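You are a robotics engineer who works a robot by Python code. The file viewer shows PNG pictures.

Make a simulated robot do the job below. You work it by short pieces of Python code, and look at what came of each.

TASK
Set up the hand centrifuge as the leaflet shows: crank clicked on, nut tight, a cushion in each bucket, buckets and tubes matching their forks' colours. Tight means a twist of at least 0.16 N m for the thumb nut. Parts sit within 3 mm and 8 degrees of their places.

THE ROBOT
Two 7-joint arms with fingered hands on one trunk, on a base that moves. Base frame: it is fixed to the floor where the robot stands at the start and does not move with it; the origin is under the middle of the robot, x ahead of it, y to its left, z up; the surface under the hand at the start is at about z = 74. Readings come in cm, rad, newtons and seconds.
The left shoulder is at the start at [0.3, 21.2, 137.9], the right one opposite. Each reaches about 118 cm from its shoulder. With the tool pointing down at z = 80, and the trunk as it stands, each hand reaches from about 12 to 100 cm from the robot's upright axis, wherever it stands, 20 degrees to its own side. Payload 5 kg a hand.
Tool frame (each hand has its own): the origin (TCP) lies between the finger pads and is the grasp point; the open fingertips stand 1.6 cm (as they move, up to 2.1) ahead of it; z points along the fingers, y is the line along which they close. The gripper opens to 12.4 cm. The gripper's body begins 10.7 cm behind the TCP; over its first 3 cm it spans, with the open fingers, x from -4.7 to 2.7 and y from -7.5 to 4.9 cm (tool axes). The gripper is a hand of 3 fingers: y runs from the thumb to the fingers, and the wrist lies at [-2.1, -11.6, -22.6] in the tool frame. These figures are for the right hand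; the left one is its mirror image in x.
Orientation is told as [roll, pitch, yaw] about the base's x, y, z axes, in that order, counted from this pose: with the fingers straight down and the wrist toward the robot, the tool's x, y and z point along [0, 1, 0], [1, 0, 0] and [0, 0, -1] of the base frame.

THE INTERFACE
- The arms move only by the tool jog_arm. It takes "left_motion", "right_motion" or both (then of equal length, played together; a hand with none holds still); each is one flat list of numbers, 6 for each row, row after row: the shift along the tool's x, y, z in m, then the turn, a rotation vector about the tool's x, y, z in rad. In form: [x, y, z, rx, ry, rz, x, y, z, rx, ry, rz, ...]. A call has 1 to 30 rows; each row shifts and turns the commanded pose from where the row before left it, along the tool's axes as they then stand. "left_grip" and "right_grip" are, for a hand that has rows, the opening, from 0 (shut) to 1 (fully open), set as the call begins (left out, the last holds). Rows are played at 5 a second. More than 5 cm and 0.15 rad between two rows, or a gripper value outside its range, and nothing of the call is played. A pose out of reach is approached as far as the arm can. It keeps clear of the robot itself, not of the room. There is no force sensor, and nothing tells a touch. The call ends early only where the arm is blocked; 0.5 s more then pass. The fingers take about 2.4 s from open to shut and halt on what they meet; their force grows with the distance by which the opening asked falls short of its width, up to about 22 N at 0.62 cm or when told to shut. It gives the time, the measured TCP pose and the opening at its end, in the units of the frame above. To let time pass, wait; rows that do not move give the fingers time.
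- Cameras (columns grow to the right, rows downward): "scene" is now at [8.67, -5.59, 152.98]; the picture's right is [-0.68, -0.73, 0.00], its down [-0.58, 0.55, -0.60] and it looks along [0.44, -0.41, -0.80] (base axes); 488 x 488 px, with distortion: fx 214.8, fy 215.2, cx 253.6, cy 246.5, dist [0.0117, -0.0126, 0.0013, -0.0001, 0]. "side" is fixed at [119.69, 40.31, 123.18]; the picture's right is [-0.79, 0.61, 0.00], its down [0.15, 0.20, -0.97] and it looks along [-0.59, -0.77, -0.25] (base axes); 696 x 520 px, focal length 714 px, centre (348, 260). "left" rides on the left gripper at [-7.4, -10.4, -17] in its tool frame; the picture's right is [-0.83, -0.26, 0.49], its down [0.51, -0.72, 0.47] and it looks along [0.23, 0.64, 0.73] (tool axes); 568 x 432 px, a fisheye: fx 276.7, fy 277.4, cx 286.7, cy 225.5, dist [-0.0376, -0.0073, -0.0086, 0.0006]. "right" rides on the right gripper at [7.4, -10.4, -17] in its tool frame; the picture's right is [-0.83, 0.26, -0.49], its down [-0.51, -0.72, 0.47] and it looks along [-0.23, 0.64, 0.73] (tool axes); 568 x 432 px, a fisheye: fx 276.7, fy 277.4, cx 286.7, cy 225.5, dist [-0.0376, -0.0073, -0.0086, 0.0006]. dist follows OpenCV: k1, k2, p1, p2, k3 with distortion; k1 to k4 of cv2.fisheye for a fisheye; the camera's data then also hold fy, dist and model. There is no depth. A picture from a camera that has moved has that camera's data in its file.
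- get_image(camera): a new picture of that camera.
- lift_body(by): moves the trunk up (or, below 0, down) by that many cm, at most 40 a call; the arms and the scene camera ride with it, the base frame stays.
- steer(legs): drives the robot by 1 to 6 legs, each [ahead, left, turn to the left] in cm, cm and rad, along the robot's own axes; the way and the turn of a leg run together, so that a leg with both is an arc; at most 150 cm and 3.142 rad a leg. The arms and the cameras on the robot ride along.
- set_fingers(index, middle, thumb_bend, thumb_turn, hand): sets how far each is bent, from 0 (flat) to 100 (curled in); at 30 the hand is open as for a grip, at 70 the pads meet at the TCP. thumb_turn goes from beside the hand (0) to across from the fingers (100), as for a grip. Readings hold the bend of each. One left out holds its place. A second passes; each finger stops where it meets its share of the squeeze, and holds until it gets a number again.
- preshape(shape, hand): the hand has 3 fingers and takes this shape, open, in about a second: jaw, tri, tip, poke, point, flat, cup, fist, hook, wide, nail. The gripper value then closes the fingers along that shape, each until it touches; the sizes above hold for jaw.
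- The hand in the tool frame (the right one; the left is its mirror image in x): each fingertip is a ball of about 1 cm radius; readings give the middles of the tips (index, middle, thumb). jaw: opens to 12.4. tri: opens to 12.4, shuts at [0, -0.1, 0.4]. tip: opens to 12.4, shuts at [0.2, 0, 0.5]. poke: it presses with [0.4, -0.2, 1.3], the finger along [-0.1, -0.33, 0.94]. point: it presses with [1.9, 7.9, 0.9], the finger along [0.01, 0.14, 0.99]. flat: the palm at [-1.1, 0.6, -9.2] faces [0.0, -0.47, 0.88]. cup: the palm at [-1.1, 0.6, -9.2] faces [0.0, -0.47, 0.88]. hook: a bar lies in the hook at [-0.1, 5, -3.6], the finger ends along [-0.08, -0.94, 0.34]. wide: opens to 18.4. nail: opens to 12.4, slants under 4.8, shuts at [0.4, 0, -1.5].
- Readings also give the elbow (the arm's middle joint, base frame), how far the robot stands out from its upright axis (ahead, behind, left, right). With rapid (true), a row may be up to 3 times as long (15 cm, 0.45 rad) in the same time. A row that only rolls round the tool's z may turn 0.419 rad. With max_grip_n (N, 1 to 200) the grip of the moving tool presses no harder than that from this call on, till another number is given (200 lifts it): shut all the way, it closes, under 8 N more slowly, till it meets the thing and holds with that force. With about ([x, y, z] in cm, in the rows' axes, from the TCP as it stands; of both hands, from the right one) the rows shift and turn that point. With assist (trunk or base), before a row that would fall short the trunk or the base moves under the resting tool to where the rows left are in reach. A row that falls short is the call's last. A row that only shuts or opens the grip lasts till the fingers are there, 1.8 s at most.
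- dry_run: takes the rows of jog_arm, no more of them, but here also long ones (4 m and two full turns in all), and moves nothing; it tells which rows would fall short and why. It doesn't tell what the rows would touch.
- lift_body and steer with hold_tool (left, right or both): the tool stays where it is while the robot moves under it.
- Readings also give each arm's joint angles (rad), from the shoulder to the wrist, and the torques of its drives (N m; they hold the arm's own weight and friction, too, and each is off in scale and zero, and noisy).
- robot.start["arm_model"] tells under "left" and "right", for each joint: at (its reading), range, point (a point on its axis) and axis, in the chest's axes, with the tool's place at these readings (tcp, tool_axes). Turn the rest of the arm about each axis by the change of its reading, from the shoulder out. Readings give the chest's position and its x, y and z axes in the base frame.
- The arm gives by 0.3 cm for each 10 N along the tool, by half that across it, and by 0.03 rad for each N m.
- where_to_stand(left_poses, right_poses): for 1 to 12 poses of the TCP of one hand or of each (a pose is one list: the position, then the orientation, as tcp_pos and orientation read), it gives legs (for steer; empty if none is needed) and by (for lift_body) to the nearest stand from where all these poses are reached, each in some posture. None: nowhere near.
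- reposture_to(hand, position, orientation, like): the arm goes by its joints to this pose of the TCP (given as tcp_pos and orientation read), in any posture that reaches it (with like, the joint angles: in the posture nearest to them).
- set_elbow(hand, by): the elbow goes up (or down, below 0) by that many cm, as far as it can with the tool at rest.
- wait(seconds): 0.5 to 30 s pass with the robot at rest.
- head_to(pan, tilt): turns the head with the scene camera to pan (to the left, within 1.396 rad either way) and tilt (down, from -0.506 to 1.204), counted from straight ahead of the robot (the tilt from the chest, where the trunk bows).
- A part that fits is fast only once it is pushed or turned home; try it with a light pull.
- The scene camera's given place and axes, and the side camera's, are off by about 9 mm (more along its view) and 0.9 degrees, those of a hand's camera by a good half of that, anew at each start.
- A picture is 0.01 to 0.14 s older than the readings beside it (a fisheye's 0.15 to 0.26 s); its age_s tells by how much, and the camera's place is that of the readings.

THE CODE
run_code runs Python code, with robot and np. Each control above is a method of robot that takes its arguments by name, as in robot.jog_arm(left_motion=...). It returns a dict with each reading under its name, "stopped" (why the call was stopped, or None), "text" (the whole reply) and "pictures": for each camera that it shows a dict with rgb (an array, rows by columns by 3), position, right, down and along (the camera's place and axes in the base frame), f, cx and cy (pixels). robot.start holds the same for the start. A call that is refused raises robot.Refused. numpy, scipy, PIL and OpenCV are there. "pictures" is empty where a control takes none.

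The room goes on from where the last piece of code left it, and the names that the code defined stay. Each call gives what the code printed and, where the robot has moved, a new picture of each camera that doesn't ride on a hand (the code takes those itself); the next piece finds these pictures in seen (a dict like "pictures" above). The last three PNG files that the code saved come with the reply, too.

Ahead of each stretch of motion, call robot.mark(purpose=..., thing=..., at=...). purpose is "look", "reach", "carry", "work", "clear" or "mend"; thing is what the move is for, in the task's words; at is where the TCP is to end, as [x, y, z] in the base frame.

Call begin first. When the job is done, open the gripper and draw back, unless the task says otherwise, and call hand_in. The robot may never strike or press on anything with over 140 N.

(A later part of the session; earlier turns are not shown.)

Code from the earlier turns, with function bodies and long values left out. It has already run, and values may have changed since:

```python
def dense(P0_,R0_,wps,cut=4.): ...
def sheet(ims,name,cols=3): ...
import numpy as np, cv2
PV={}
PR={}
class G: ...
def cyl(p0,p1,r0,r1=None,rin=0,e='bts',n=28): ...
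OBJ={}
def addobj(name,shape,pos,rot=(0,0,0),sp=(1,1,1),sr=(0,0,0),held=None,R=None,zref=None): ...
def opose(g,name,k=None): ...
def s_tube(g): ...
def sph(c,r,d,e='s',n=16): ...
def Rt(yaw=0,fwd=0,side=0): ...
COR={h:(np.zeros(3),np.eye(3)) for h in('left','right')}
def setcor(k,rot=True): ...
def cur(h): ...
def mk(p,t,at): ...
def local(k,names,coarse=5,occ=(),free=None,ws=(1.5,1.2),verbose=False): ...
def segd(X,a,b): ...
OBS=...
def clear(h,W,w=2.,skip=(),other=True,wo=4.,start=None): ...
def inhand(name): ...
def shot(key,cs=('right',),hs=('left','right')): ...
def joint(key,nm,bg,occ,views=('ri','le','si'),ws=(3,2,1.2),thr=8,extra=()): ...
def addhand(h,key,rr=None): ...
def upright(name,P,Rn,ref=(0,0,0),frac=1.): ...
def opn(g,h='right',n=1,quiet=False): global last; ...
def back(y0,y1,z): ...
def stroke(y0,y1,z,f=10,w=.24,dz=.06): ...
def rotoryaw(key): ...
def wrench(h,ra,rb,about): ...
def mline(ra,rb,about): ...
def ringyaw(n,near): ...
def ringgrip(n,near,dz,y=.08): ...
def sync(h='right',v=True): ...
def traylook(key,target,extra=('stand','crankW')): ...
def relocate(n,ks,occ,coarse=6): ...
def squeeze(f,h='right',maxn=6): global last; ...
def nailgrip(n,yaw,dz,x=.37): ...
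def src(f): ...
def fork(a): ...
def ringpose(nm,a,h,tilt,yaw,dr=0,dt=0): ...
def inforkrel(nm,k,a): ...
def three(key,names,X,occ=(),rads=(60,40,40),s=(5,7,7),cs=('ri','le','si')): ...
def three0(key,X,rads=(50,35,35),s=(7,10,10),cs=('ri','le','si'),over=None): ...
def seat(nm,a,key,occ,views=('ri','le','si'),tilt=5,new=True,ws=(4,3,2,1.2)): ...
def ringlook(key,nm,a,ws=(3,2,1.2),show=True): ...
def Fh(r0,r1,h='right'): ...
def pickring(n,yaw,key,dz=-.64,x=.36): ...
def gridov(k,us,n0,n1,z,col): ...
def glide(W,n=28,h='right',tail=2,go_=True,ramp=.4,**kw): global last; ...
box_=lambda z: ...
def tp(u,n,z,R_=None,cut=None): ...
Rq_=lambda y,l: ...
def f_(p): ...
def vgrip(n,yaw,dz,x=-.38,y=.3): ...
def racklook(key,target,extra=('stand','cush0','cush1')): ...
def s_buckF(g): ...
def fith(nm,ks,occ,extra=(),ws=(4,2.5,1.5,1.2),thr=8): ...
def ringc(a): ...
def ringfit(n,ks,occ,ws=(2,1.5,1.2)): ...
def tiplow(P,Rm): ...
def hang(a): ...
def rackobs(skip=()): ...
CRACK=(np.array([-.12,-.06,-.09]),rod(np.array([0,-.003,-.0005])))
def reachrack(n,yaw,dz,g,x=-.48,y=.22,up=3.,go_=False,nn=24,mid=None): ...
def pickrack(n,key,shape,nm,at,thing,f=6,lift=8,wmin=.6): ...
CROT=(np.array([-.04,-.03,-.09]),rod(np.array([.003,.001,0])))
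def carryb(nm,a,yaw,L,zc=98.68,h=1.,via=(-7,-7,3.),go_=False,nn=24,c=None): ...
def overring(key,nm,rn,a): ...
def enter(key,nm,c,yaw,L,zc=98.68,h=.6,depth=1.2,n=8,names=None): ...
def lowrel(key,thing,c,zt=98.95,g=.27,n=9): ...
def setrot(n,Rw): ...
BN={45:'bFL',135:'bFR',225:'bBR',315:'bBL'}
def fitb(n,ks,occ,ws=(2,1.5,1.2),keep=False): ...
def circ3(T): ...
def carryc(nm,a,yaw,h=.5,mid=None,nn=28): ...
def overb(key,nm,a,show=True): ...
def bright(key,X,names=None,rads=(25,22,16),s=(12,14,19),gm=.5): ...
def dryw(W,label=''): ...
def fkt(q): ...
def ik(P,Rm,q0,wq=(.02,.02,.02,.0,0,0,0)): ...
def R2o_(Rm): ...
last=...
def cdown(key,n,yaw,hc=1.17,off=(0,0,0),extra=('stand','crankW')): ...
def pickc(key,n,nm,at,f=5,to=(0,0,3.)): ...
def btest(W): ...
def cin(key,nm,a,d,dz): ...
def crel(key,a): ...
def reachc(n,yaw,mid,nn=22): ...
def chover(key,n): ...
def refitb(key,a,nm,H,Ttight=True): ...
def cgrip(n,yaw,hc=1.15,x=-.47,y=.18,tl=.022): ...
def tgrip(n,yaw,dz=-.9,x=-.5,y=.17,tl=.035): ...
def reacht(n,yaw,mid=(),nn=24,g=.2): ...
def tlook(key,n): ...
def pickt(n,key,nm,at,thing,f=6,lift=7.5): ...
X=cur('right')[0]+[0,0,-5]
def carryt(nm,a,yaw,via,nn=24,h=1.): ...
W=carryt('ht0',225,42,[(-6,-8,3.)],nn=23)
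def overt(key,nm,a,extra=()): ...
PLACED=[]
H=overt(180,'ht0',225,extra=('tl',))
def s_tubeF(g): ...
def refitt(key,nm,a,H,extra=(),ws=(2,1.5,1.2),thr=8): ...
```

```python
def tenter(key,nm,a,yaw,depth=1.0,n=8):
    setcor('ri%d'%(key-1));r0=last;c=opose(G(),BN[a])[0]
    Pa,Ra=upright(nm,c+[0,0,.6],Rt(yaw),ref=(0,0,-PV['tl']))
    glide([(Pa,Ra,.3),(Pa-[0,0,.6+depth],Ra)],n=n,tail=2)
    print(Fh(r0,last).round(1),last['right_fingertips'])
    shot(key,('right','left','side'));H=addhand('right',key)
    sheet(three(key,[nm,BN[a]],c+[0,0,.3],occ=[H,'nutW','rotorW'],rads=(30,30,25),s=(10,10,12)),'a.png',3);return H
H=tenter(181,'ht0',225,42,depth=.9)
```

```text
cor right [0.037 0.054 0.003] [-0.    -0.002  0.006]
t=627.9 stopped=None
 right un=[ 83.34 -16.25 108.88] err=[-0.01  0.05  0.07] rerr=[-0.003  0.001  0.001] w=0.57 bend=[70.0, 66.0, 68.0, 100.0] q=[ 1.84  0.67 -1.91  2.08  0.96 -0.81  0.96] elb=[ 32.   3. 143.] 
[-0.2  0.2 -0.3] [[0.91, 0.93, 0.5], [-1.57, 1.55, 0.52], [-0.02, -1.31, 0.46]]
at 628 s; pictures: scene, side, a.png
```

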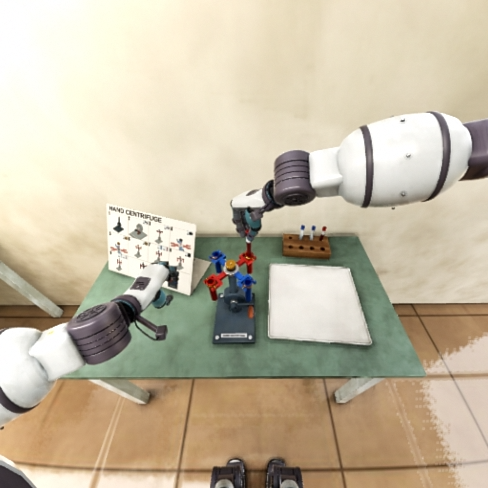

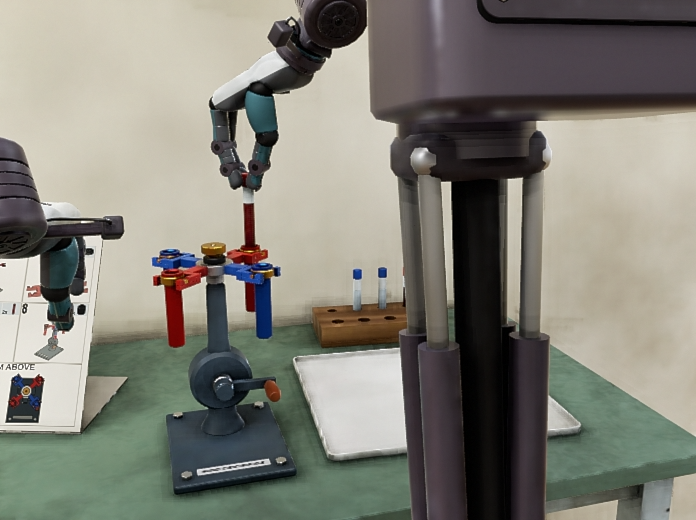

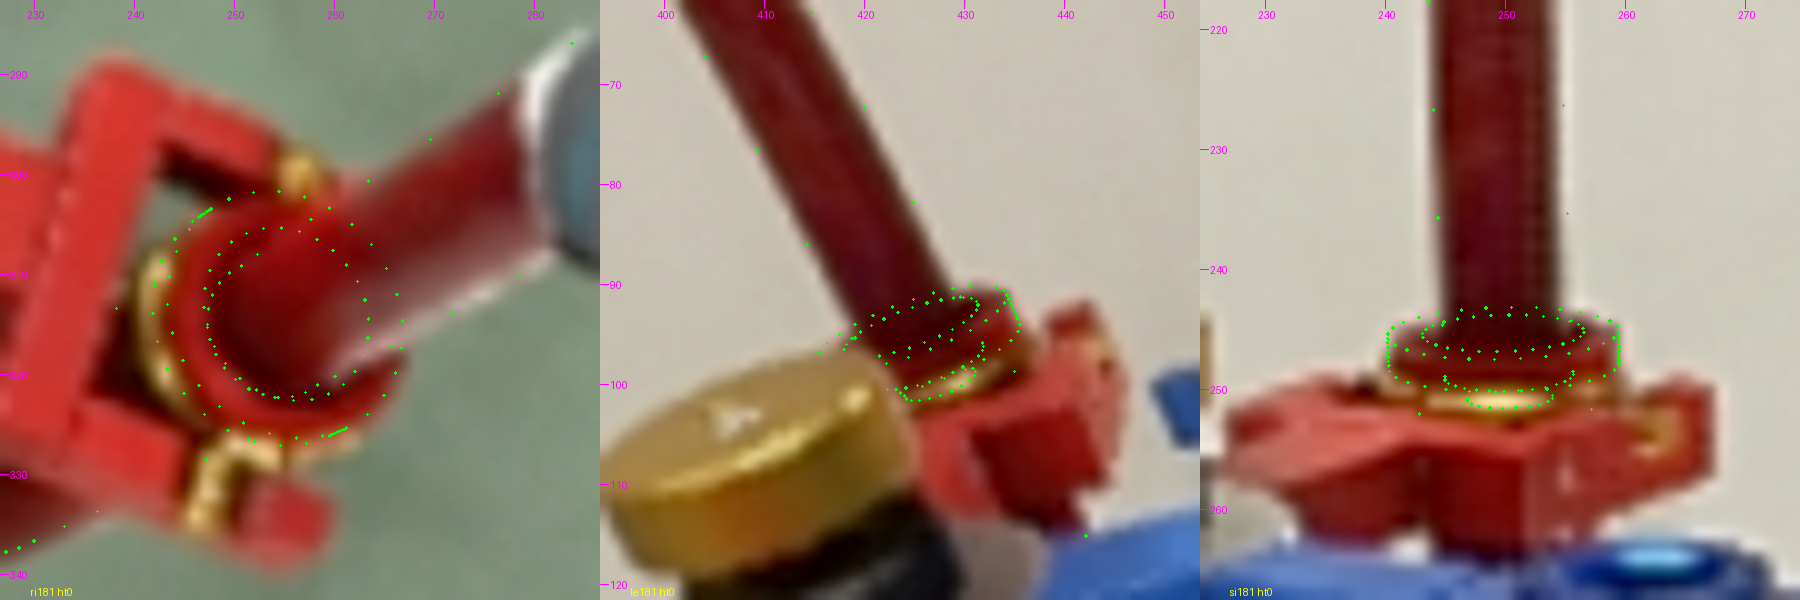

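```python
def tlow(key,nm,a,thing,zf=91.62,g=.21):
    P,Rg=cur('right');a_,b_=inhand(nm);foot=P+Rg@(a_+b_@[0,0,-PV['tl']]);r0=last;c=opose(G(),BN[a])[0]
    glide([(P-[0,0,foot[2]-zf],Rg)],n=10,tail=2);F=Fh(r0,last);print('dz',round(foot[2]-zf,2),F.round(1),last['right_fingertips'])
    X=c+[0,0,1.2];shot(key,('right','left','side'));ims=three0(key,X,rads=(50,40,40),s=(6,8,8))
    if F[2]>-1.5 and not last['stopped']:
        mk('clear',thing,cur('right')[0]+[0,0,4]);opn(g,n=1)
        shot(key+1,('right','left','side'));sync('right');H=addhand('right',key+1);tn='t'+BN[a][1:];k=str(key+1)
        addobj(tn,s_tube,c+[0,0,3.1],sp=(.2,.2,.4),sr=(.02,.02,0));occ=[H,'nutW','rotorW']+list(BN.values())+PLACED
        local('le'+k,['rotorW','stand'],coarse=3,occ=[H,'nutW','crankW',tn]+list(BN.values())+PLACED);local('ri'+k,['rotorW'],coarse=3,occ=[H,'nutW',tn]+list(BN.values())+PLACED)
        fitb(tn,['ri'+k,'le'+k,'si'+k],occ,ws=(3.5,2,1.2));PLACED.append(tn);q=opose(G(),tn)[0]
        OBS.setdefault('tubes',[]).append((q-[0,0,3],q-[0,0,.5],.95))
        ims+=three(key+1,[tn],X,occ=occ,rads=(50,40,40),s=(6,8,8))
    sheet(ims,'a.png',3)
tlow(182,'ht0',225,'red tube')
```

```text
t=630.4 stopped=None
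 right un=[ 83.48 -16.3  102.15] err=[0.12 0.01 0.09] rerr=[-0.003  0.001  0.001] w=0.57 bend=[70.0, 66.0, 68.0, 100.0] q=[ 1.72  0.65 -1.93  2.04  0.82 -0.78  1.01] elb=[ 33.   3. 138.] 
dz 6.76 [-2.6  3.3  1.8] [[0.91, 0.93, 0.5], [-1.57, 1.55, 0.52], [-0.02, -1.31, 0.46]]
t=631.8 stopped=None
 right un=[ 83.46 -16.31 102.11] err=[ 0.11 -0.01  0.05] rerr=[-0.003  0.001  0.001] w=2.67 bend=[62.0, 61.0, 62.0, 100.0] q=[ 1.72  0.65 -1.93  2.04  0.82 -0.78  1.01] elb=[ 33.   3. 138.] 
[[0.91, 2.23, 0.51], [-1.68, 2.27, 0.47], [-0.04, -2.3, 0.49]]
sync [0.04 0.1  0.07] [-0.  0. -0.] 0.11
tBR [ 83.1  -16.79 102.71] [-0.011  0.023  1.   ] [0.011 0.02  0.018] [('ri183', 27, 0.19), ('le183', 41, 0.18), ('si183', 30, 0.34)]
at 632 s; pictures: scene, side, a.png
```

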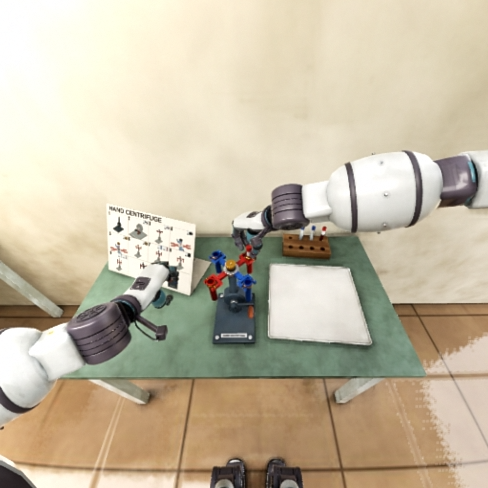

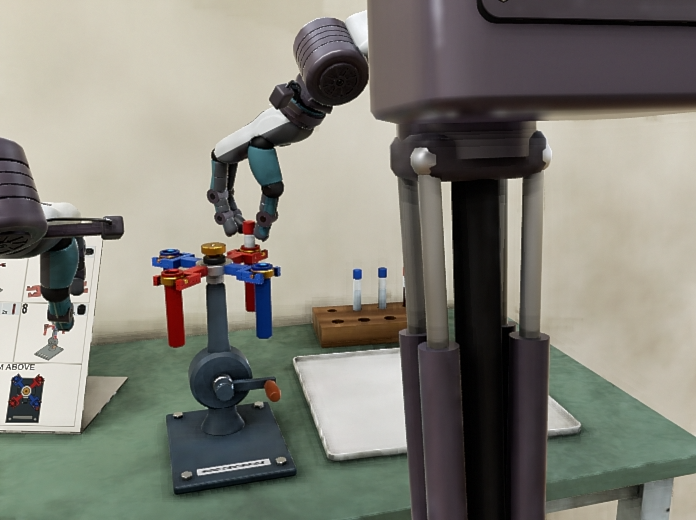

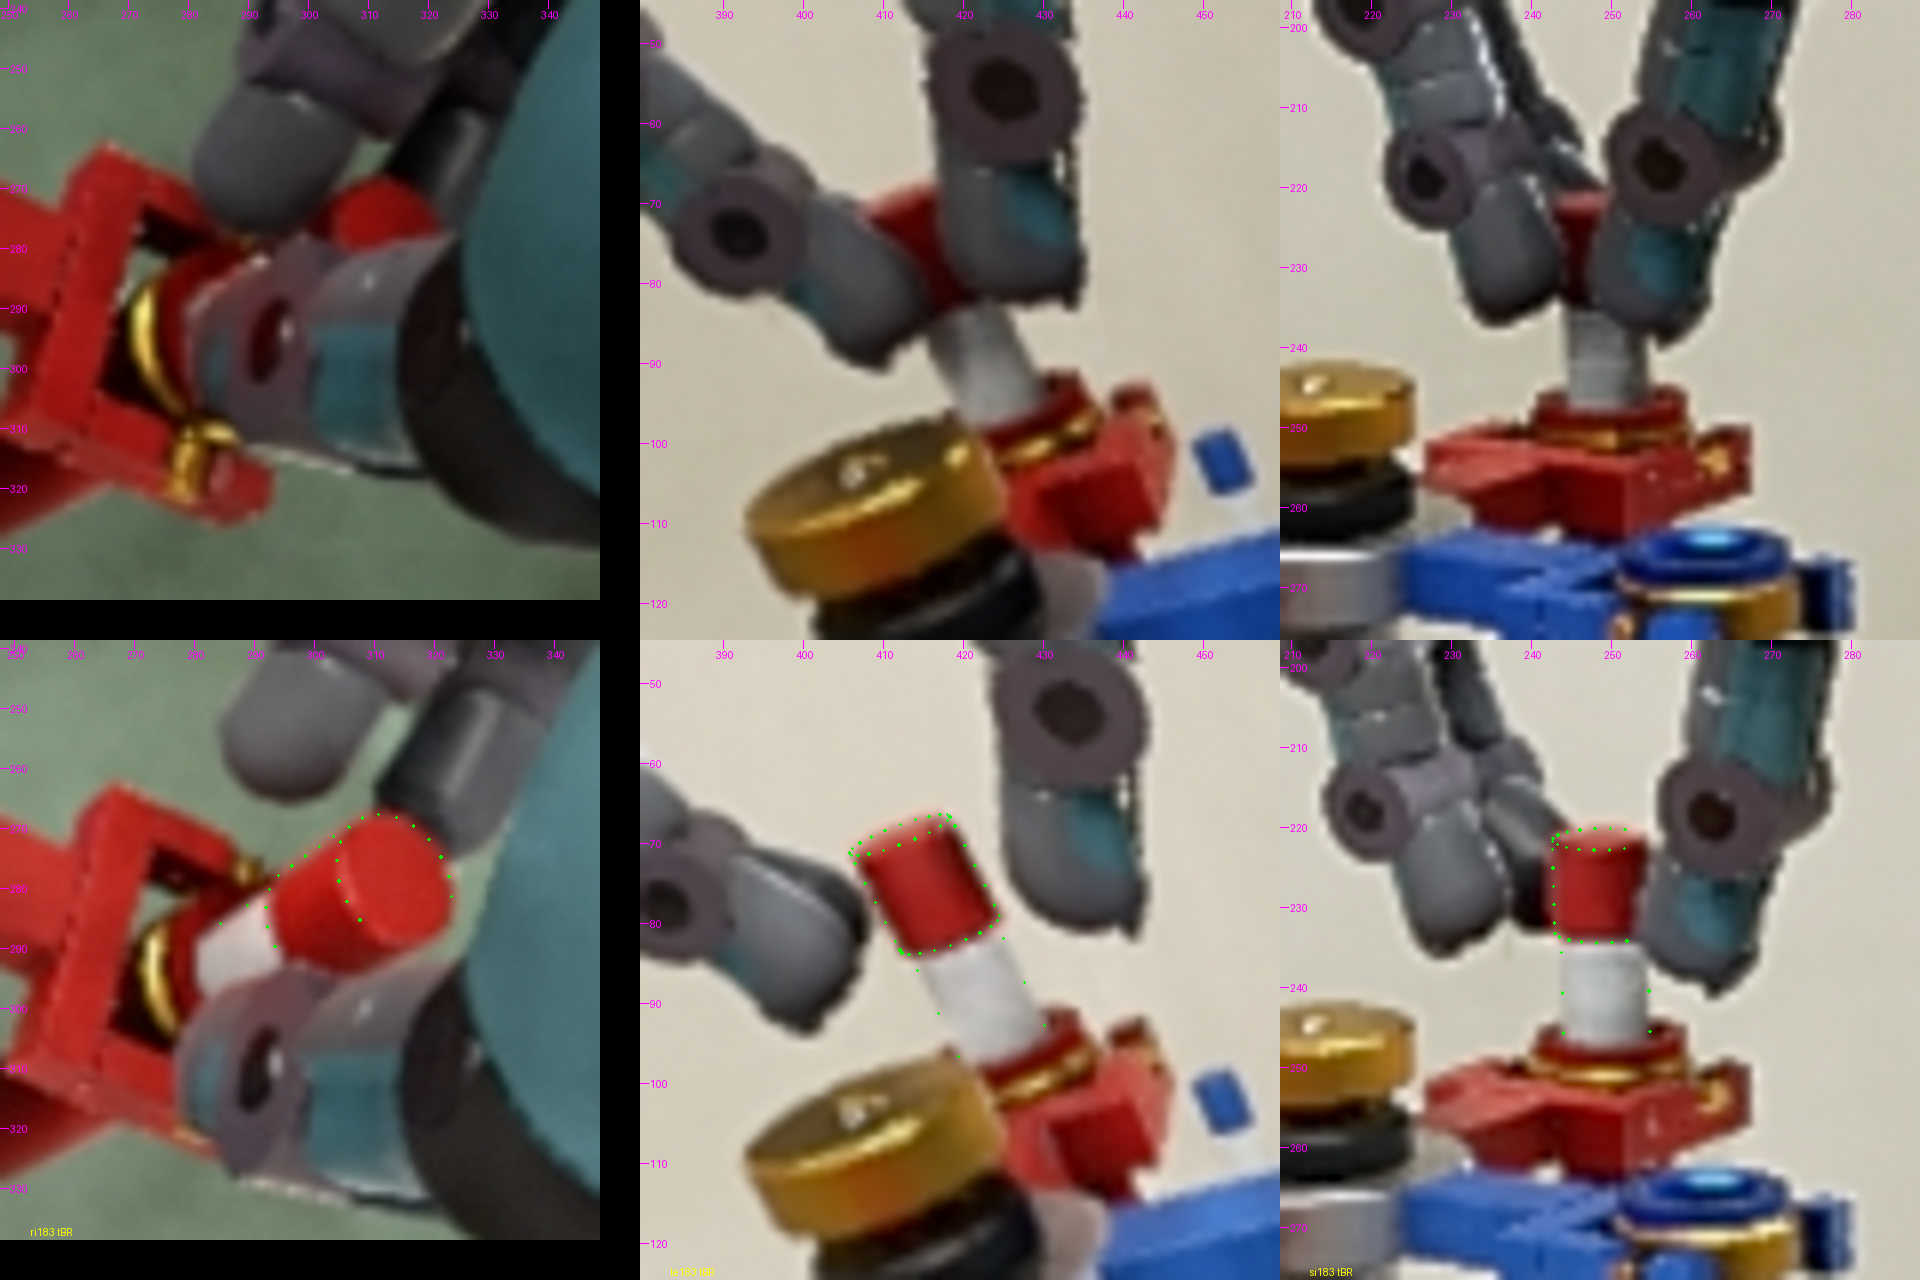

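```python
def reacht(n,yaw,mid=(),nn=24,g=.21,up=5.3):
    COR['right']=CRACK;rackobs((n,));P,Rc=cur('right');Pg,Rg=tgrip(n,yaw,x=-.55,y=.2,tl=.045)
    W=[(P+[0,0,up],Rc,2.5)]+list(mid)+[(Pg+[0,0,7.5],Rg,5),(Pg+[0,0,2.5],Rg,.5),(Pg,Rg)]
    clear('right',W,w=g*12.4);clear('right',W[1:],w=g*12.4,start=W[0][:2]);glide(W,n=nn,go_=False)
    assert btest(W+[(Pg+[0,0,10],Rg),(np.array([80,-22,113.]),Rt(45))]);return W
W=reacht('tube1',42)
mk('reach','blue tube',W[-1][0])
glide(W,n=24,tail=3)
tlook(184,'tube1')
```

```text
{'column': (4.3, 0, [83.0, -16.0, 102.0]), 'rack': (1.9, 11, [59.0, -46.0, 85.0]), 'rotor': (1.8, 10, [83.0, -16.0, 102.0]), 'hang': (1.8, 5, [83.0, -16.0, 102.0]), 'tubes': (0.3, 5, [83.0, -16.0, 103.0]), 'wall': (3.2, 9, [59.0, -46.0, 90.0])}
{'column': (7.0, 0, [83.0, -16.0, 107.0]), 'rack': (1.9, 11, [59.0, -46.0, 85.0]), 'rotor': (5.9, 10, [80.0, -20.0, 105.0]), 'hang': (5.8, 10, [82.0, -18.0, 106.0]), 'tubes': (2.6, 10, [82.0, -18.0, 106.0]), 'wall': (3.2, 9, [59.0, -46.0, 91.0])}
max step [3.366 0.001] every row is in reach
branch every row is in reach
t=638.0 stopped=None
 right un=[ 58.67 -46.27  85.43] err=[ 0.   -0.05 -0.05] rerr=[-0.007  0.    -0.001] w=2.69 bend=[62.0, 61.0, 62.0, 100.0] q=[ 1.38  0.51 -1.7   0.82  2.04 -0.58 -0.73] elb=[ 39.   1. 124.] 
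T [-0.084 -0.089  0.051  0.     0.002  0.001] {'tube1': [-0.51, 0.13, -0.47], 'tube2': [-3.91, -3.53, -0.61]}
cap in tool [-0.5   0.09  0.43] [[0.9, 2.24, 0.45], [-1.68, 2.27, 0.47], [-0.04, -2.3, 0.49]]
at 638 s; pictures: scene, side, a.png
```

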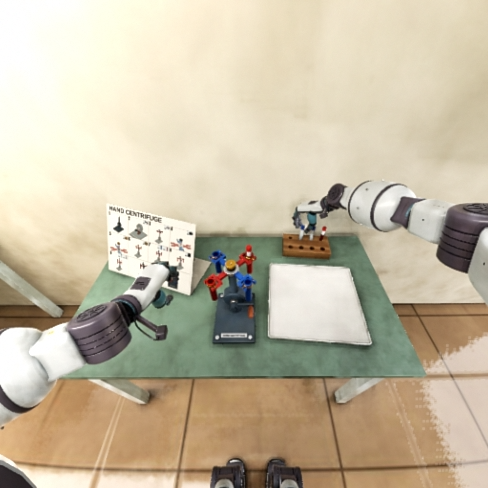

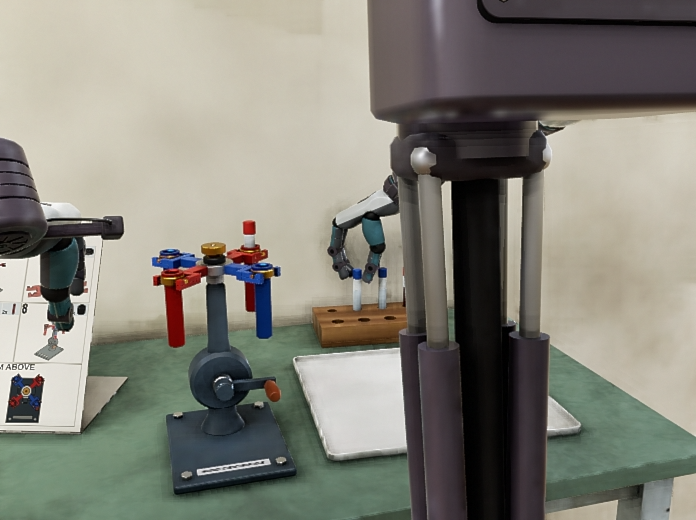

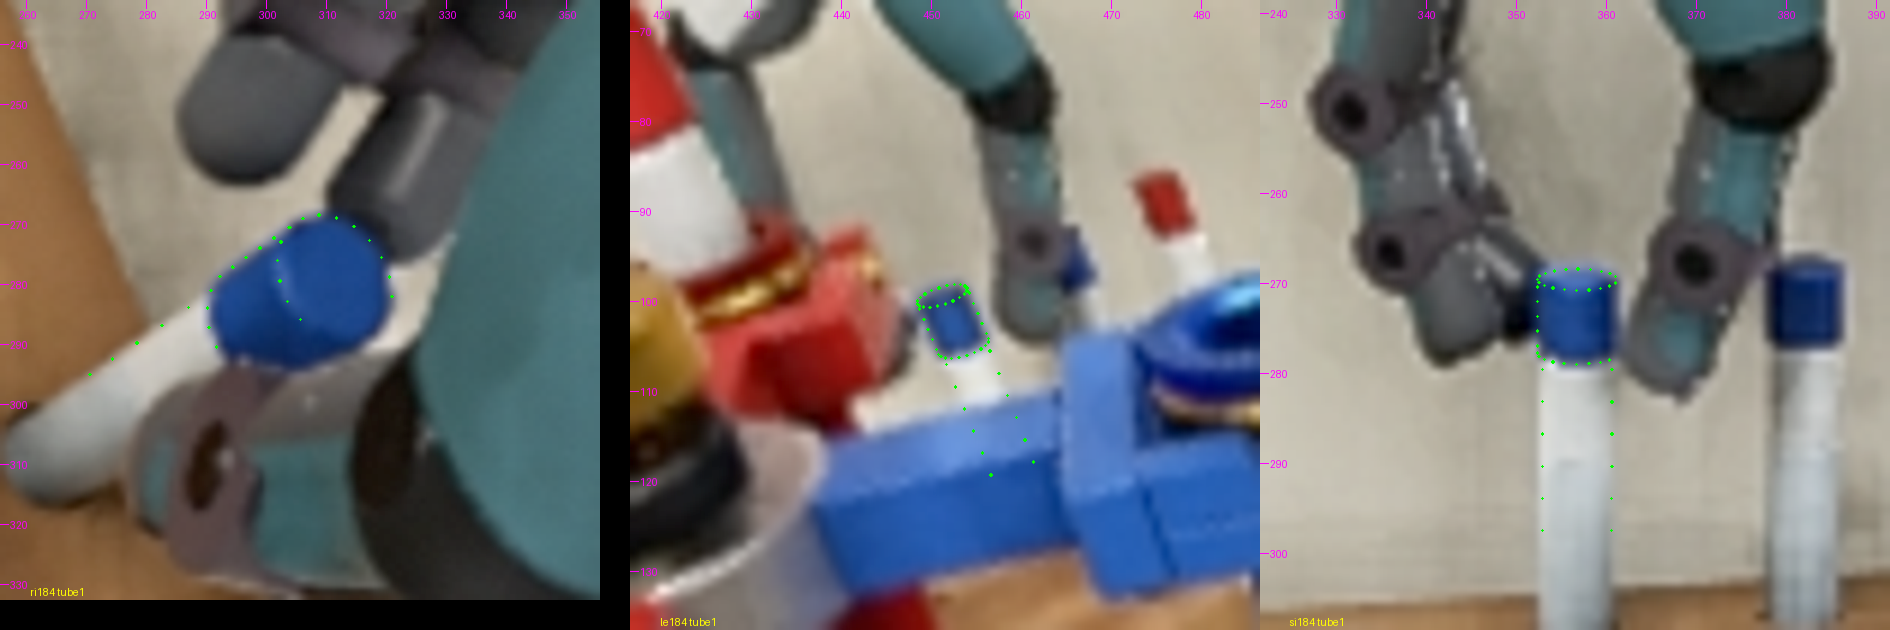

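```python
H=pickt('tube1',185,'ht1',[94.4,-16.5,102.2],'blue tube')
fith('ht1',['ri185','si185'],[H],ws=(3,2,1.5,1.2),thr=6)
X=cur('right')[0]+[0,0,-6]
sheet(three(185,['ht1'],X,occ=[H],rads=(60,45,45),s=(5,7,7)),'a.png',3)
W=carryt('ht1',315,48,[(-10,-10,3.5)],nn=26)
```

```text
squeeze [0.81, 0.62, 0.61] 641.1 [[0.83, 0.7, 0.4], [-1.53, 1.56, 0.53], [0.02, -1.49, 0.36]]
circle [-0.75  0.04] 1.71
sync [-0.    0.    0.01] [ 0.  0. -0.] 0.09
t=643.5 stopped=None
 right un=[ 58.71 -46.25  93.08] err=[ 0.04 -0.03  0.09] rerr=[ 0.002 -0.001  0.002] w=0.61 bend=[71.0, 66.0, 67.0, 100.0] q=[ 1.5   0.58 -1.76  0.96  1.98 -0.61 -0.58] elb=[ 36.   2. 129.] 
[[0.83, 0.7, 0.4], [-1.53, 1.56, 0.53], [0.02, -1.54, 0.31]] (array([-0.76,  0.01]), 1.73)
ht1 [-0.715  0.147 -0.525  0.029  0.014  0.   ] [0.037 0.04  0.038 0.004 0.004 0.   ] axis [-0.021  0.075 -0.997] [] [('ri185', 31, 0.18), ('si185', 48, 0.37)]
{'rack': (6.3, 10, [59.0, -46.0, 93.0]), 'wall': (3.3, 9, [59.0, -46.0, 93.0])}
max step [3.38  0.011] every row is in reach
foot {'rotor': 3.3, 'column': 5.8, 'hang': 2.6, 'rack': 3.2, 'tubes': 6.3}
branch every row is in reach
True
at 643 s; pictures: scene, side, a.png
```

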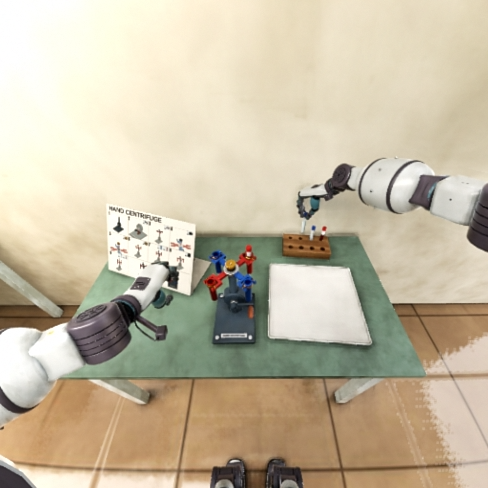

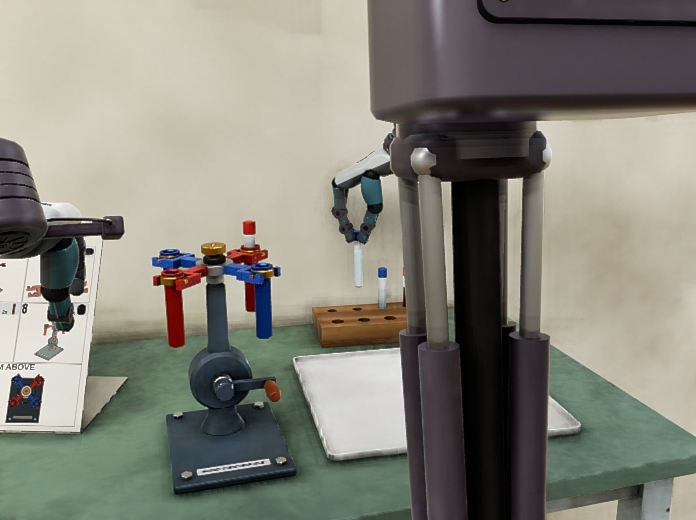

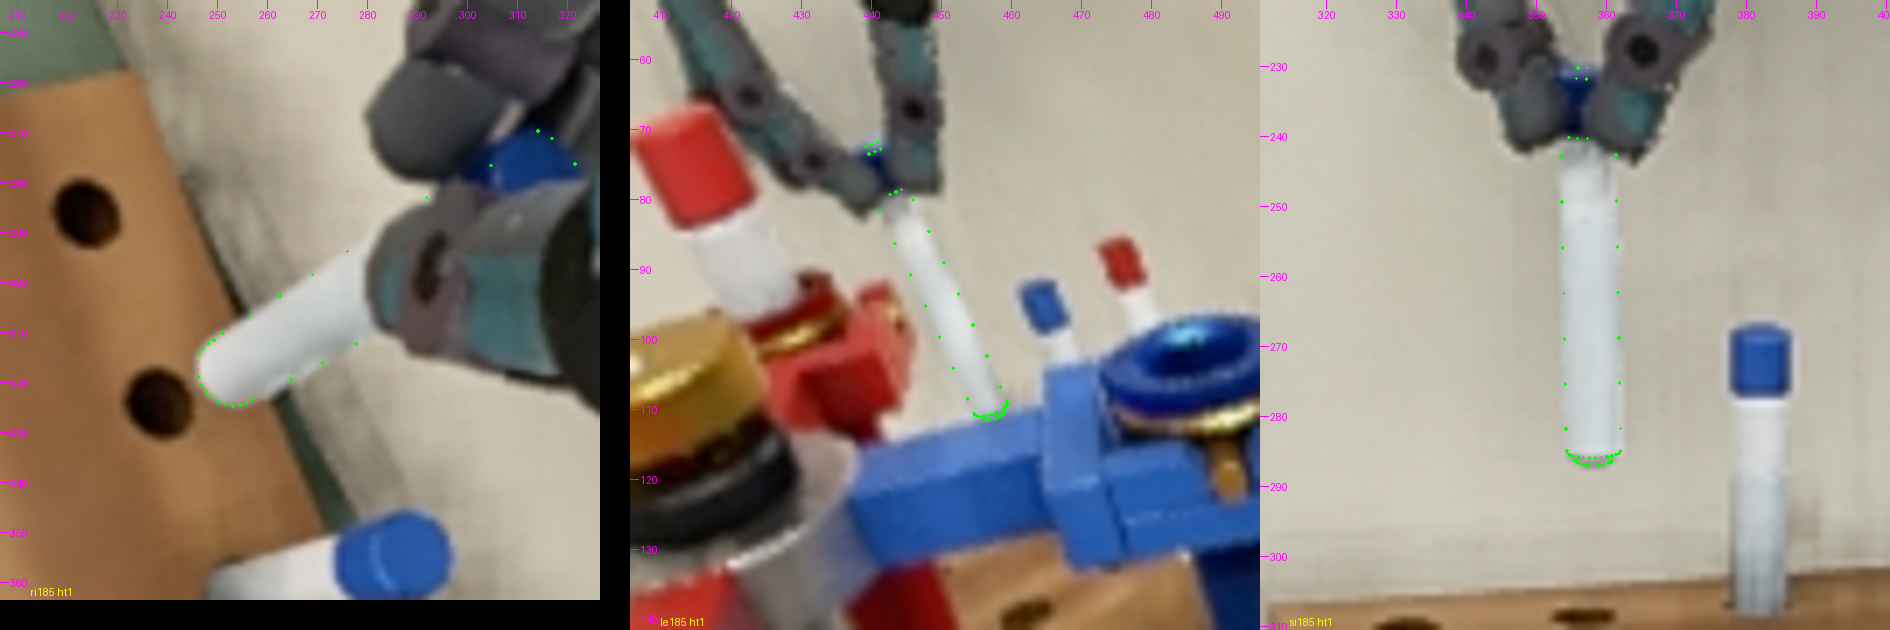

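```python
glide(W,n=26,tail=3);print(last['right_fingertips'],circ3(last['right_fingertips']))
for i,v in enumerate((94.08,-16.9,99.31,0,0)): PV['bBL.%d'%i]=v
H=overt(186,'ht1',315)
```

```text
t=649.9 stopped=None
 right un=[ 94.5  -16.49 110.69] err=[-0.02 -0.16 -0.05] rerr=[-0.001  0.001  0.002] w=0.42 bend=[71.0, 67.0, 68.0, 100.0] q=[ 1.9   0.44 -1.94  1.96  1.01 -0.74  1.  ] elb=[ 42.  -1. 147.] 
[[0.83, 0.7, 0.4], [-1.62, 1.44, 0.46], [0.04, -1.51, 0.39]] (array([-0.72,  0.01]), 1.69)
ht1 [-0.626  0.15  -0.521  0.013  0.01   0.   ] T [ 0.009  0.136 -0.11   0.002 -0.     0.003] [('ri', 31, 0.24), ('le', 43, 0.26), ('si', 48, 0.3)]
foot [ 94.27 -17.06 100.25] axis [-0.009  0.016  1.   ] mouth [ 94.08 -16.9   99.31] diff [ 0.19 -0.16  0.94] tl 10.89
at 650 s; pictures: scene, side, a.png
```

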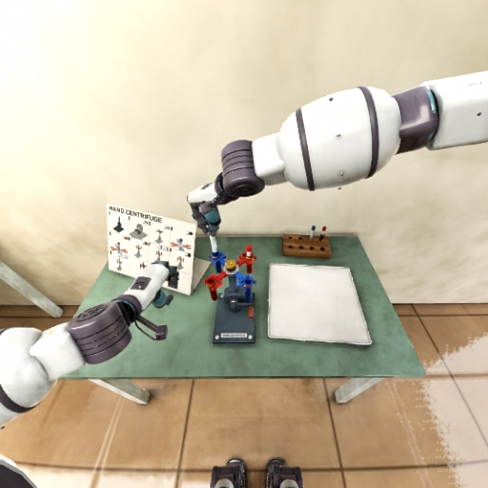

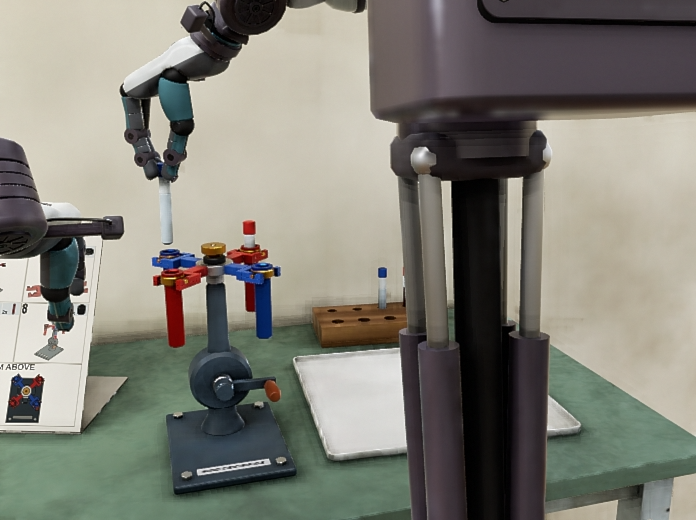

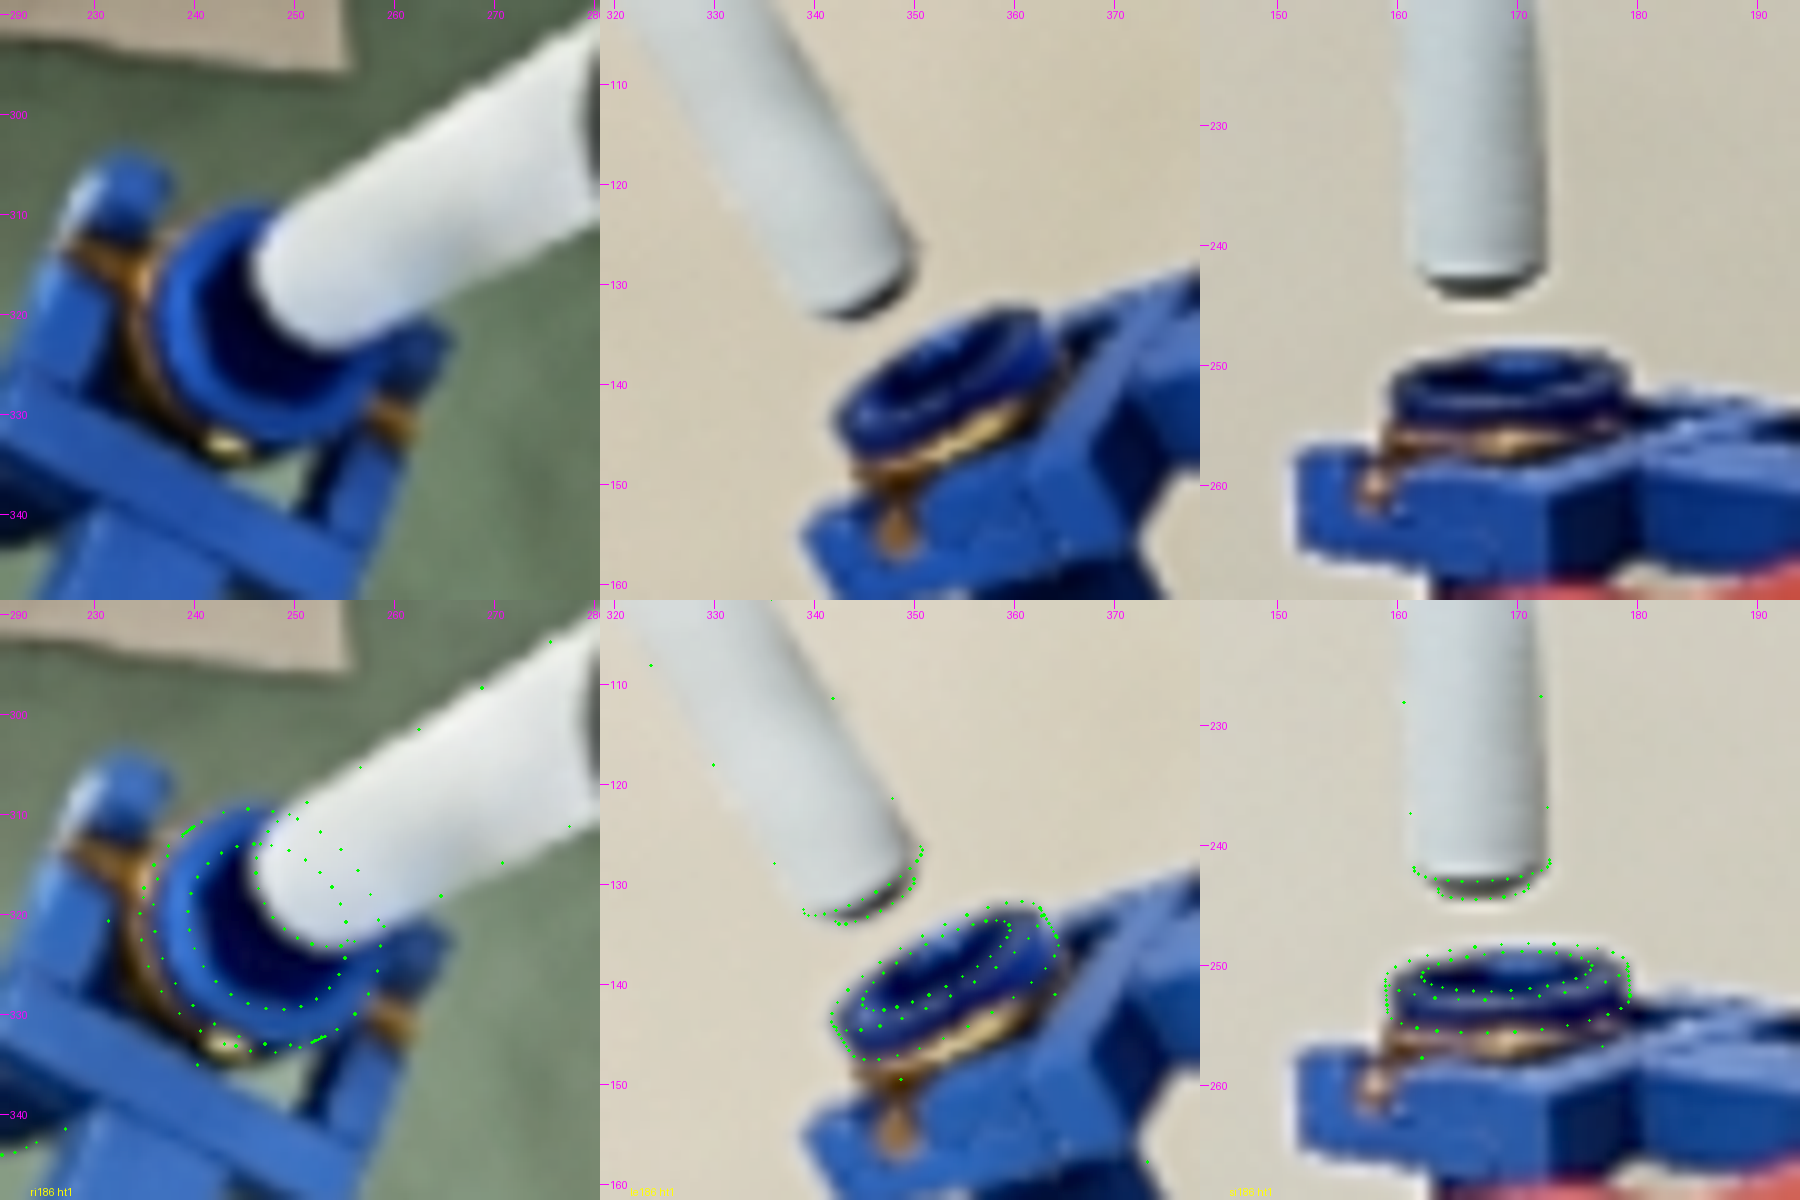

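```python
PV['bBL.1']=-16.96
H=tenter(187,'ht1',315,48,depth=.9)
```

```text
cor right [-0.023 -0.028 -0.147] [0.001 0.001 0.003]
t=652.0 stopped=None
 right un=[ 94.33 -16.5  108.96] err=[-0.1  -0.11  0.06] rerr=[0.    0.003 0.003] w=0.52 bend=[71.0, 67.0, 68.0, 100.0] q=[ 1.88  0.43 -1.95  1.95  1.   -0.74  0.99] elb=[ 43.  -1. 145.] 
[-1.1  0.9  1.7] [[0.83, 0.7, 0.4], [-1.53, 1.57, 0.54], [-0.03, -1.45, 0.34]]
at 652 s; pictures: scene, side, a.png
```

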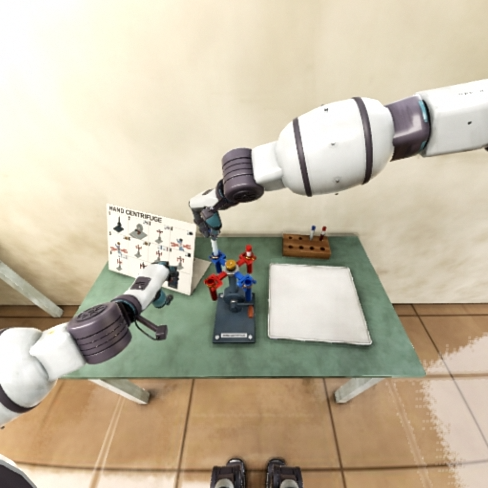

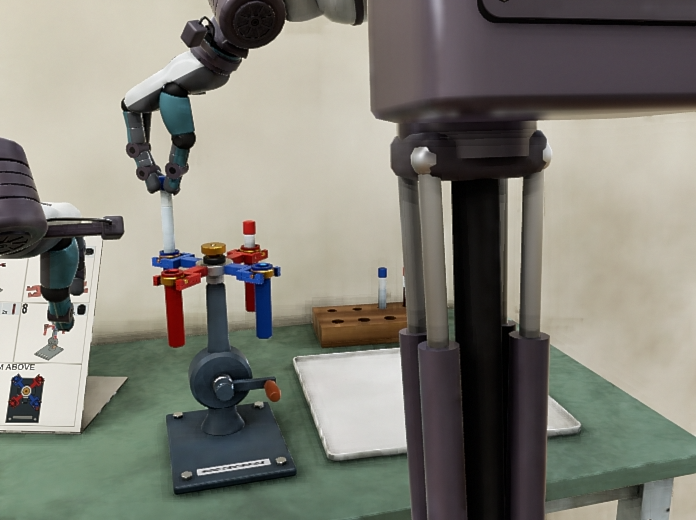

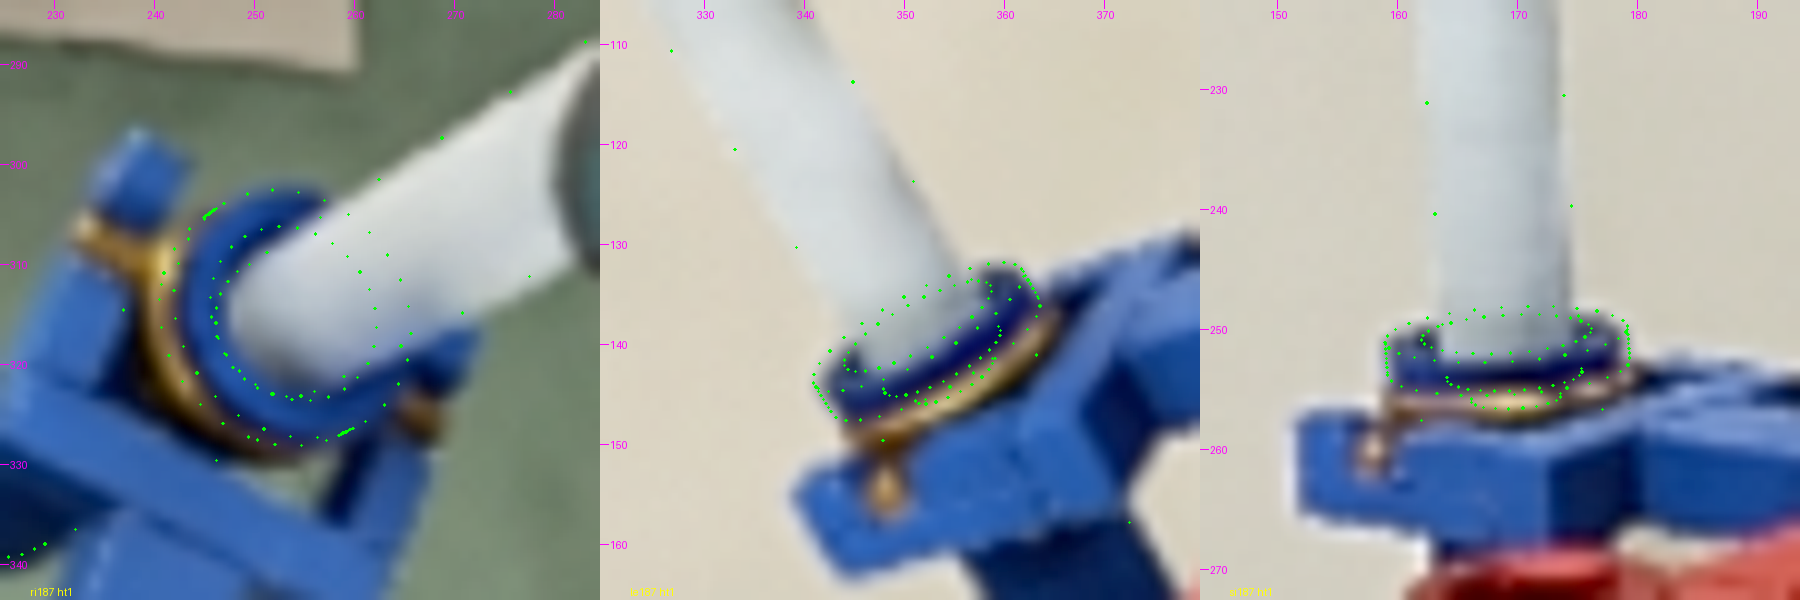

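```python
tlow(188,'ht1',315,'blue tube',zf=91.87)
```

```text
t=654.5 stopped=None
 right un=[ 94.34 -16.49 102.23] err=[-0.09 -0.09 -0.13] rerr=[0.    0.003 0.003] w=0.62 bend=[71.0, 67.0, 67.0, 100.0] q=[ 1.78  0.42 -1.98  1.92  0.86 -0.72  1.04] elb=[ 43.  -3. 140.] 
dz 6.54 [-2.1  2.2  1.8] [[0.83, 0.7, 0.4], [-1.53, 1.57, 0.54], [-0.08, -1.5, 0.22]]
t=655.9 stopped=None
 right un=[ 94.34 -16.5  102.24] err=[-0.09 -0.1  -0.12] rerr=[0.    0.003 0.003] w=2.39 bend=[62.0, 61.0, 62.0, 100.0] q=[ 1.78  0.42 -1.98  1.92  0.86 -0.72  1.04] elb=[ 43.  -3. 140.] 
[[0.83, 2.21, 0.47], [-1.48, 2.27, 0.49], [0.02, -2.4, 0.34]]
sync [-0.01 -0.02 -0.07] [0.    0.    0.001] 0.07
tBL [ 94.19 -17.01 102.7 ] [0.007 0.019 1.   ] [0.012 0.021 0.017] [('ri189', 26, 0.19), ('le189', 41, 0.28), ('si189', 33, 0.26)]
at 656 s; pictures: scene, side, a.png
```

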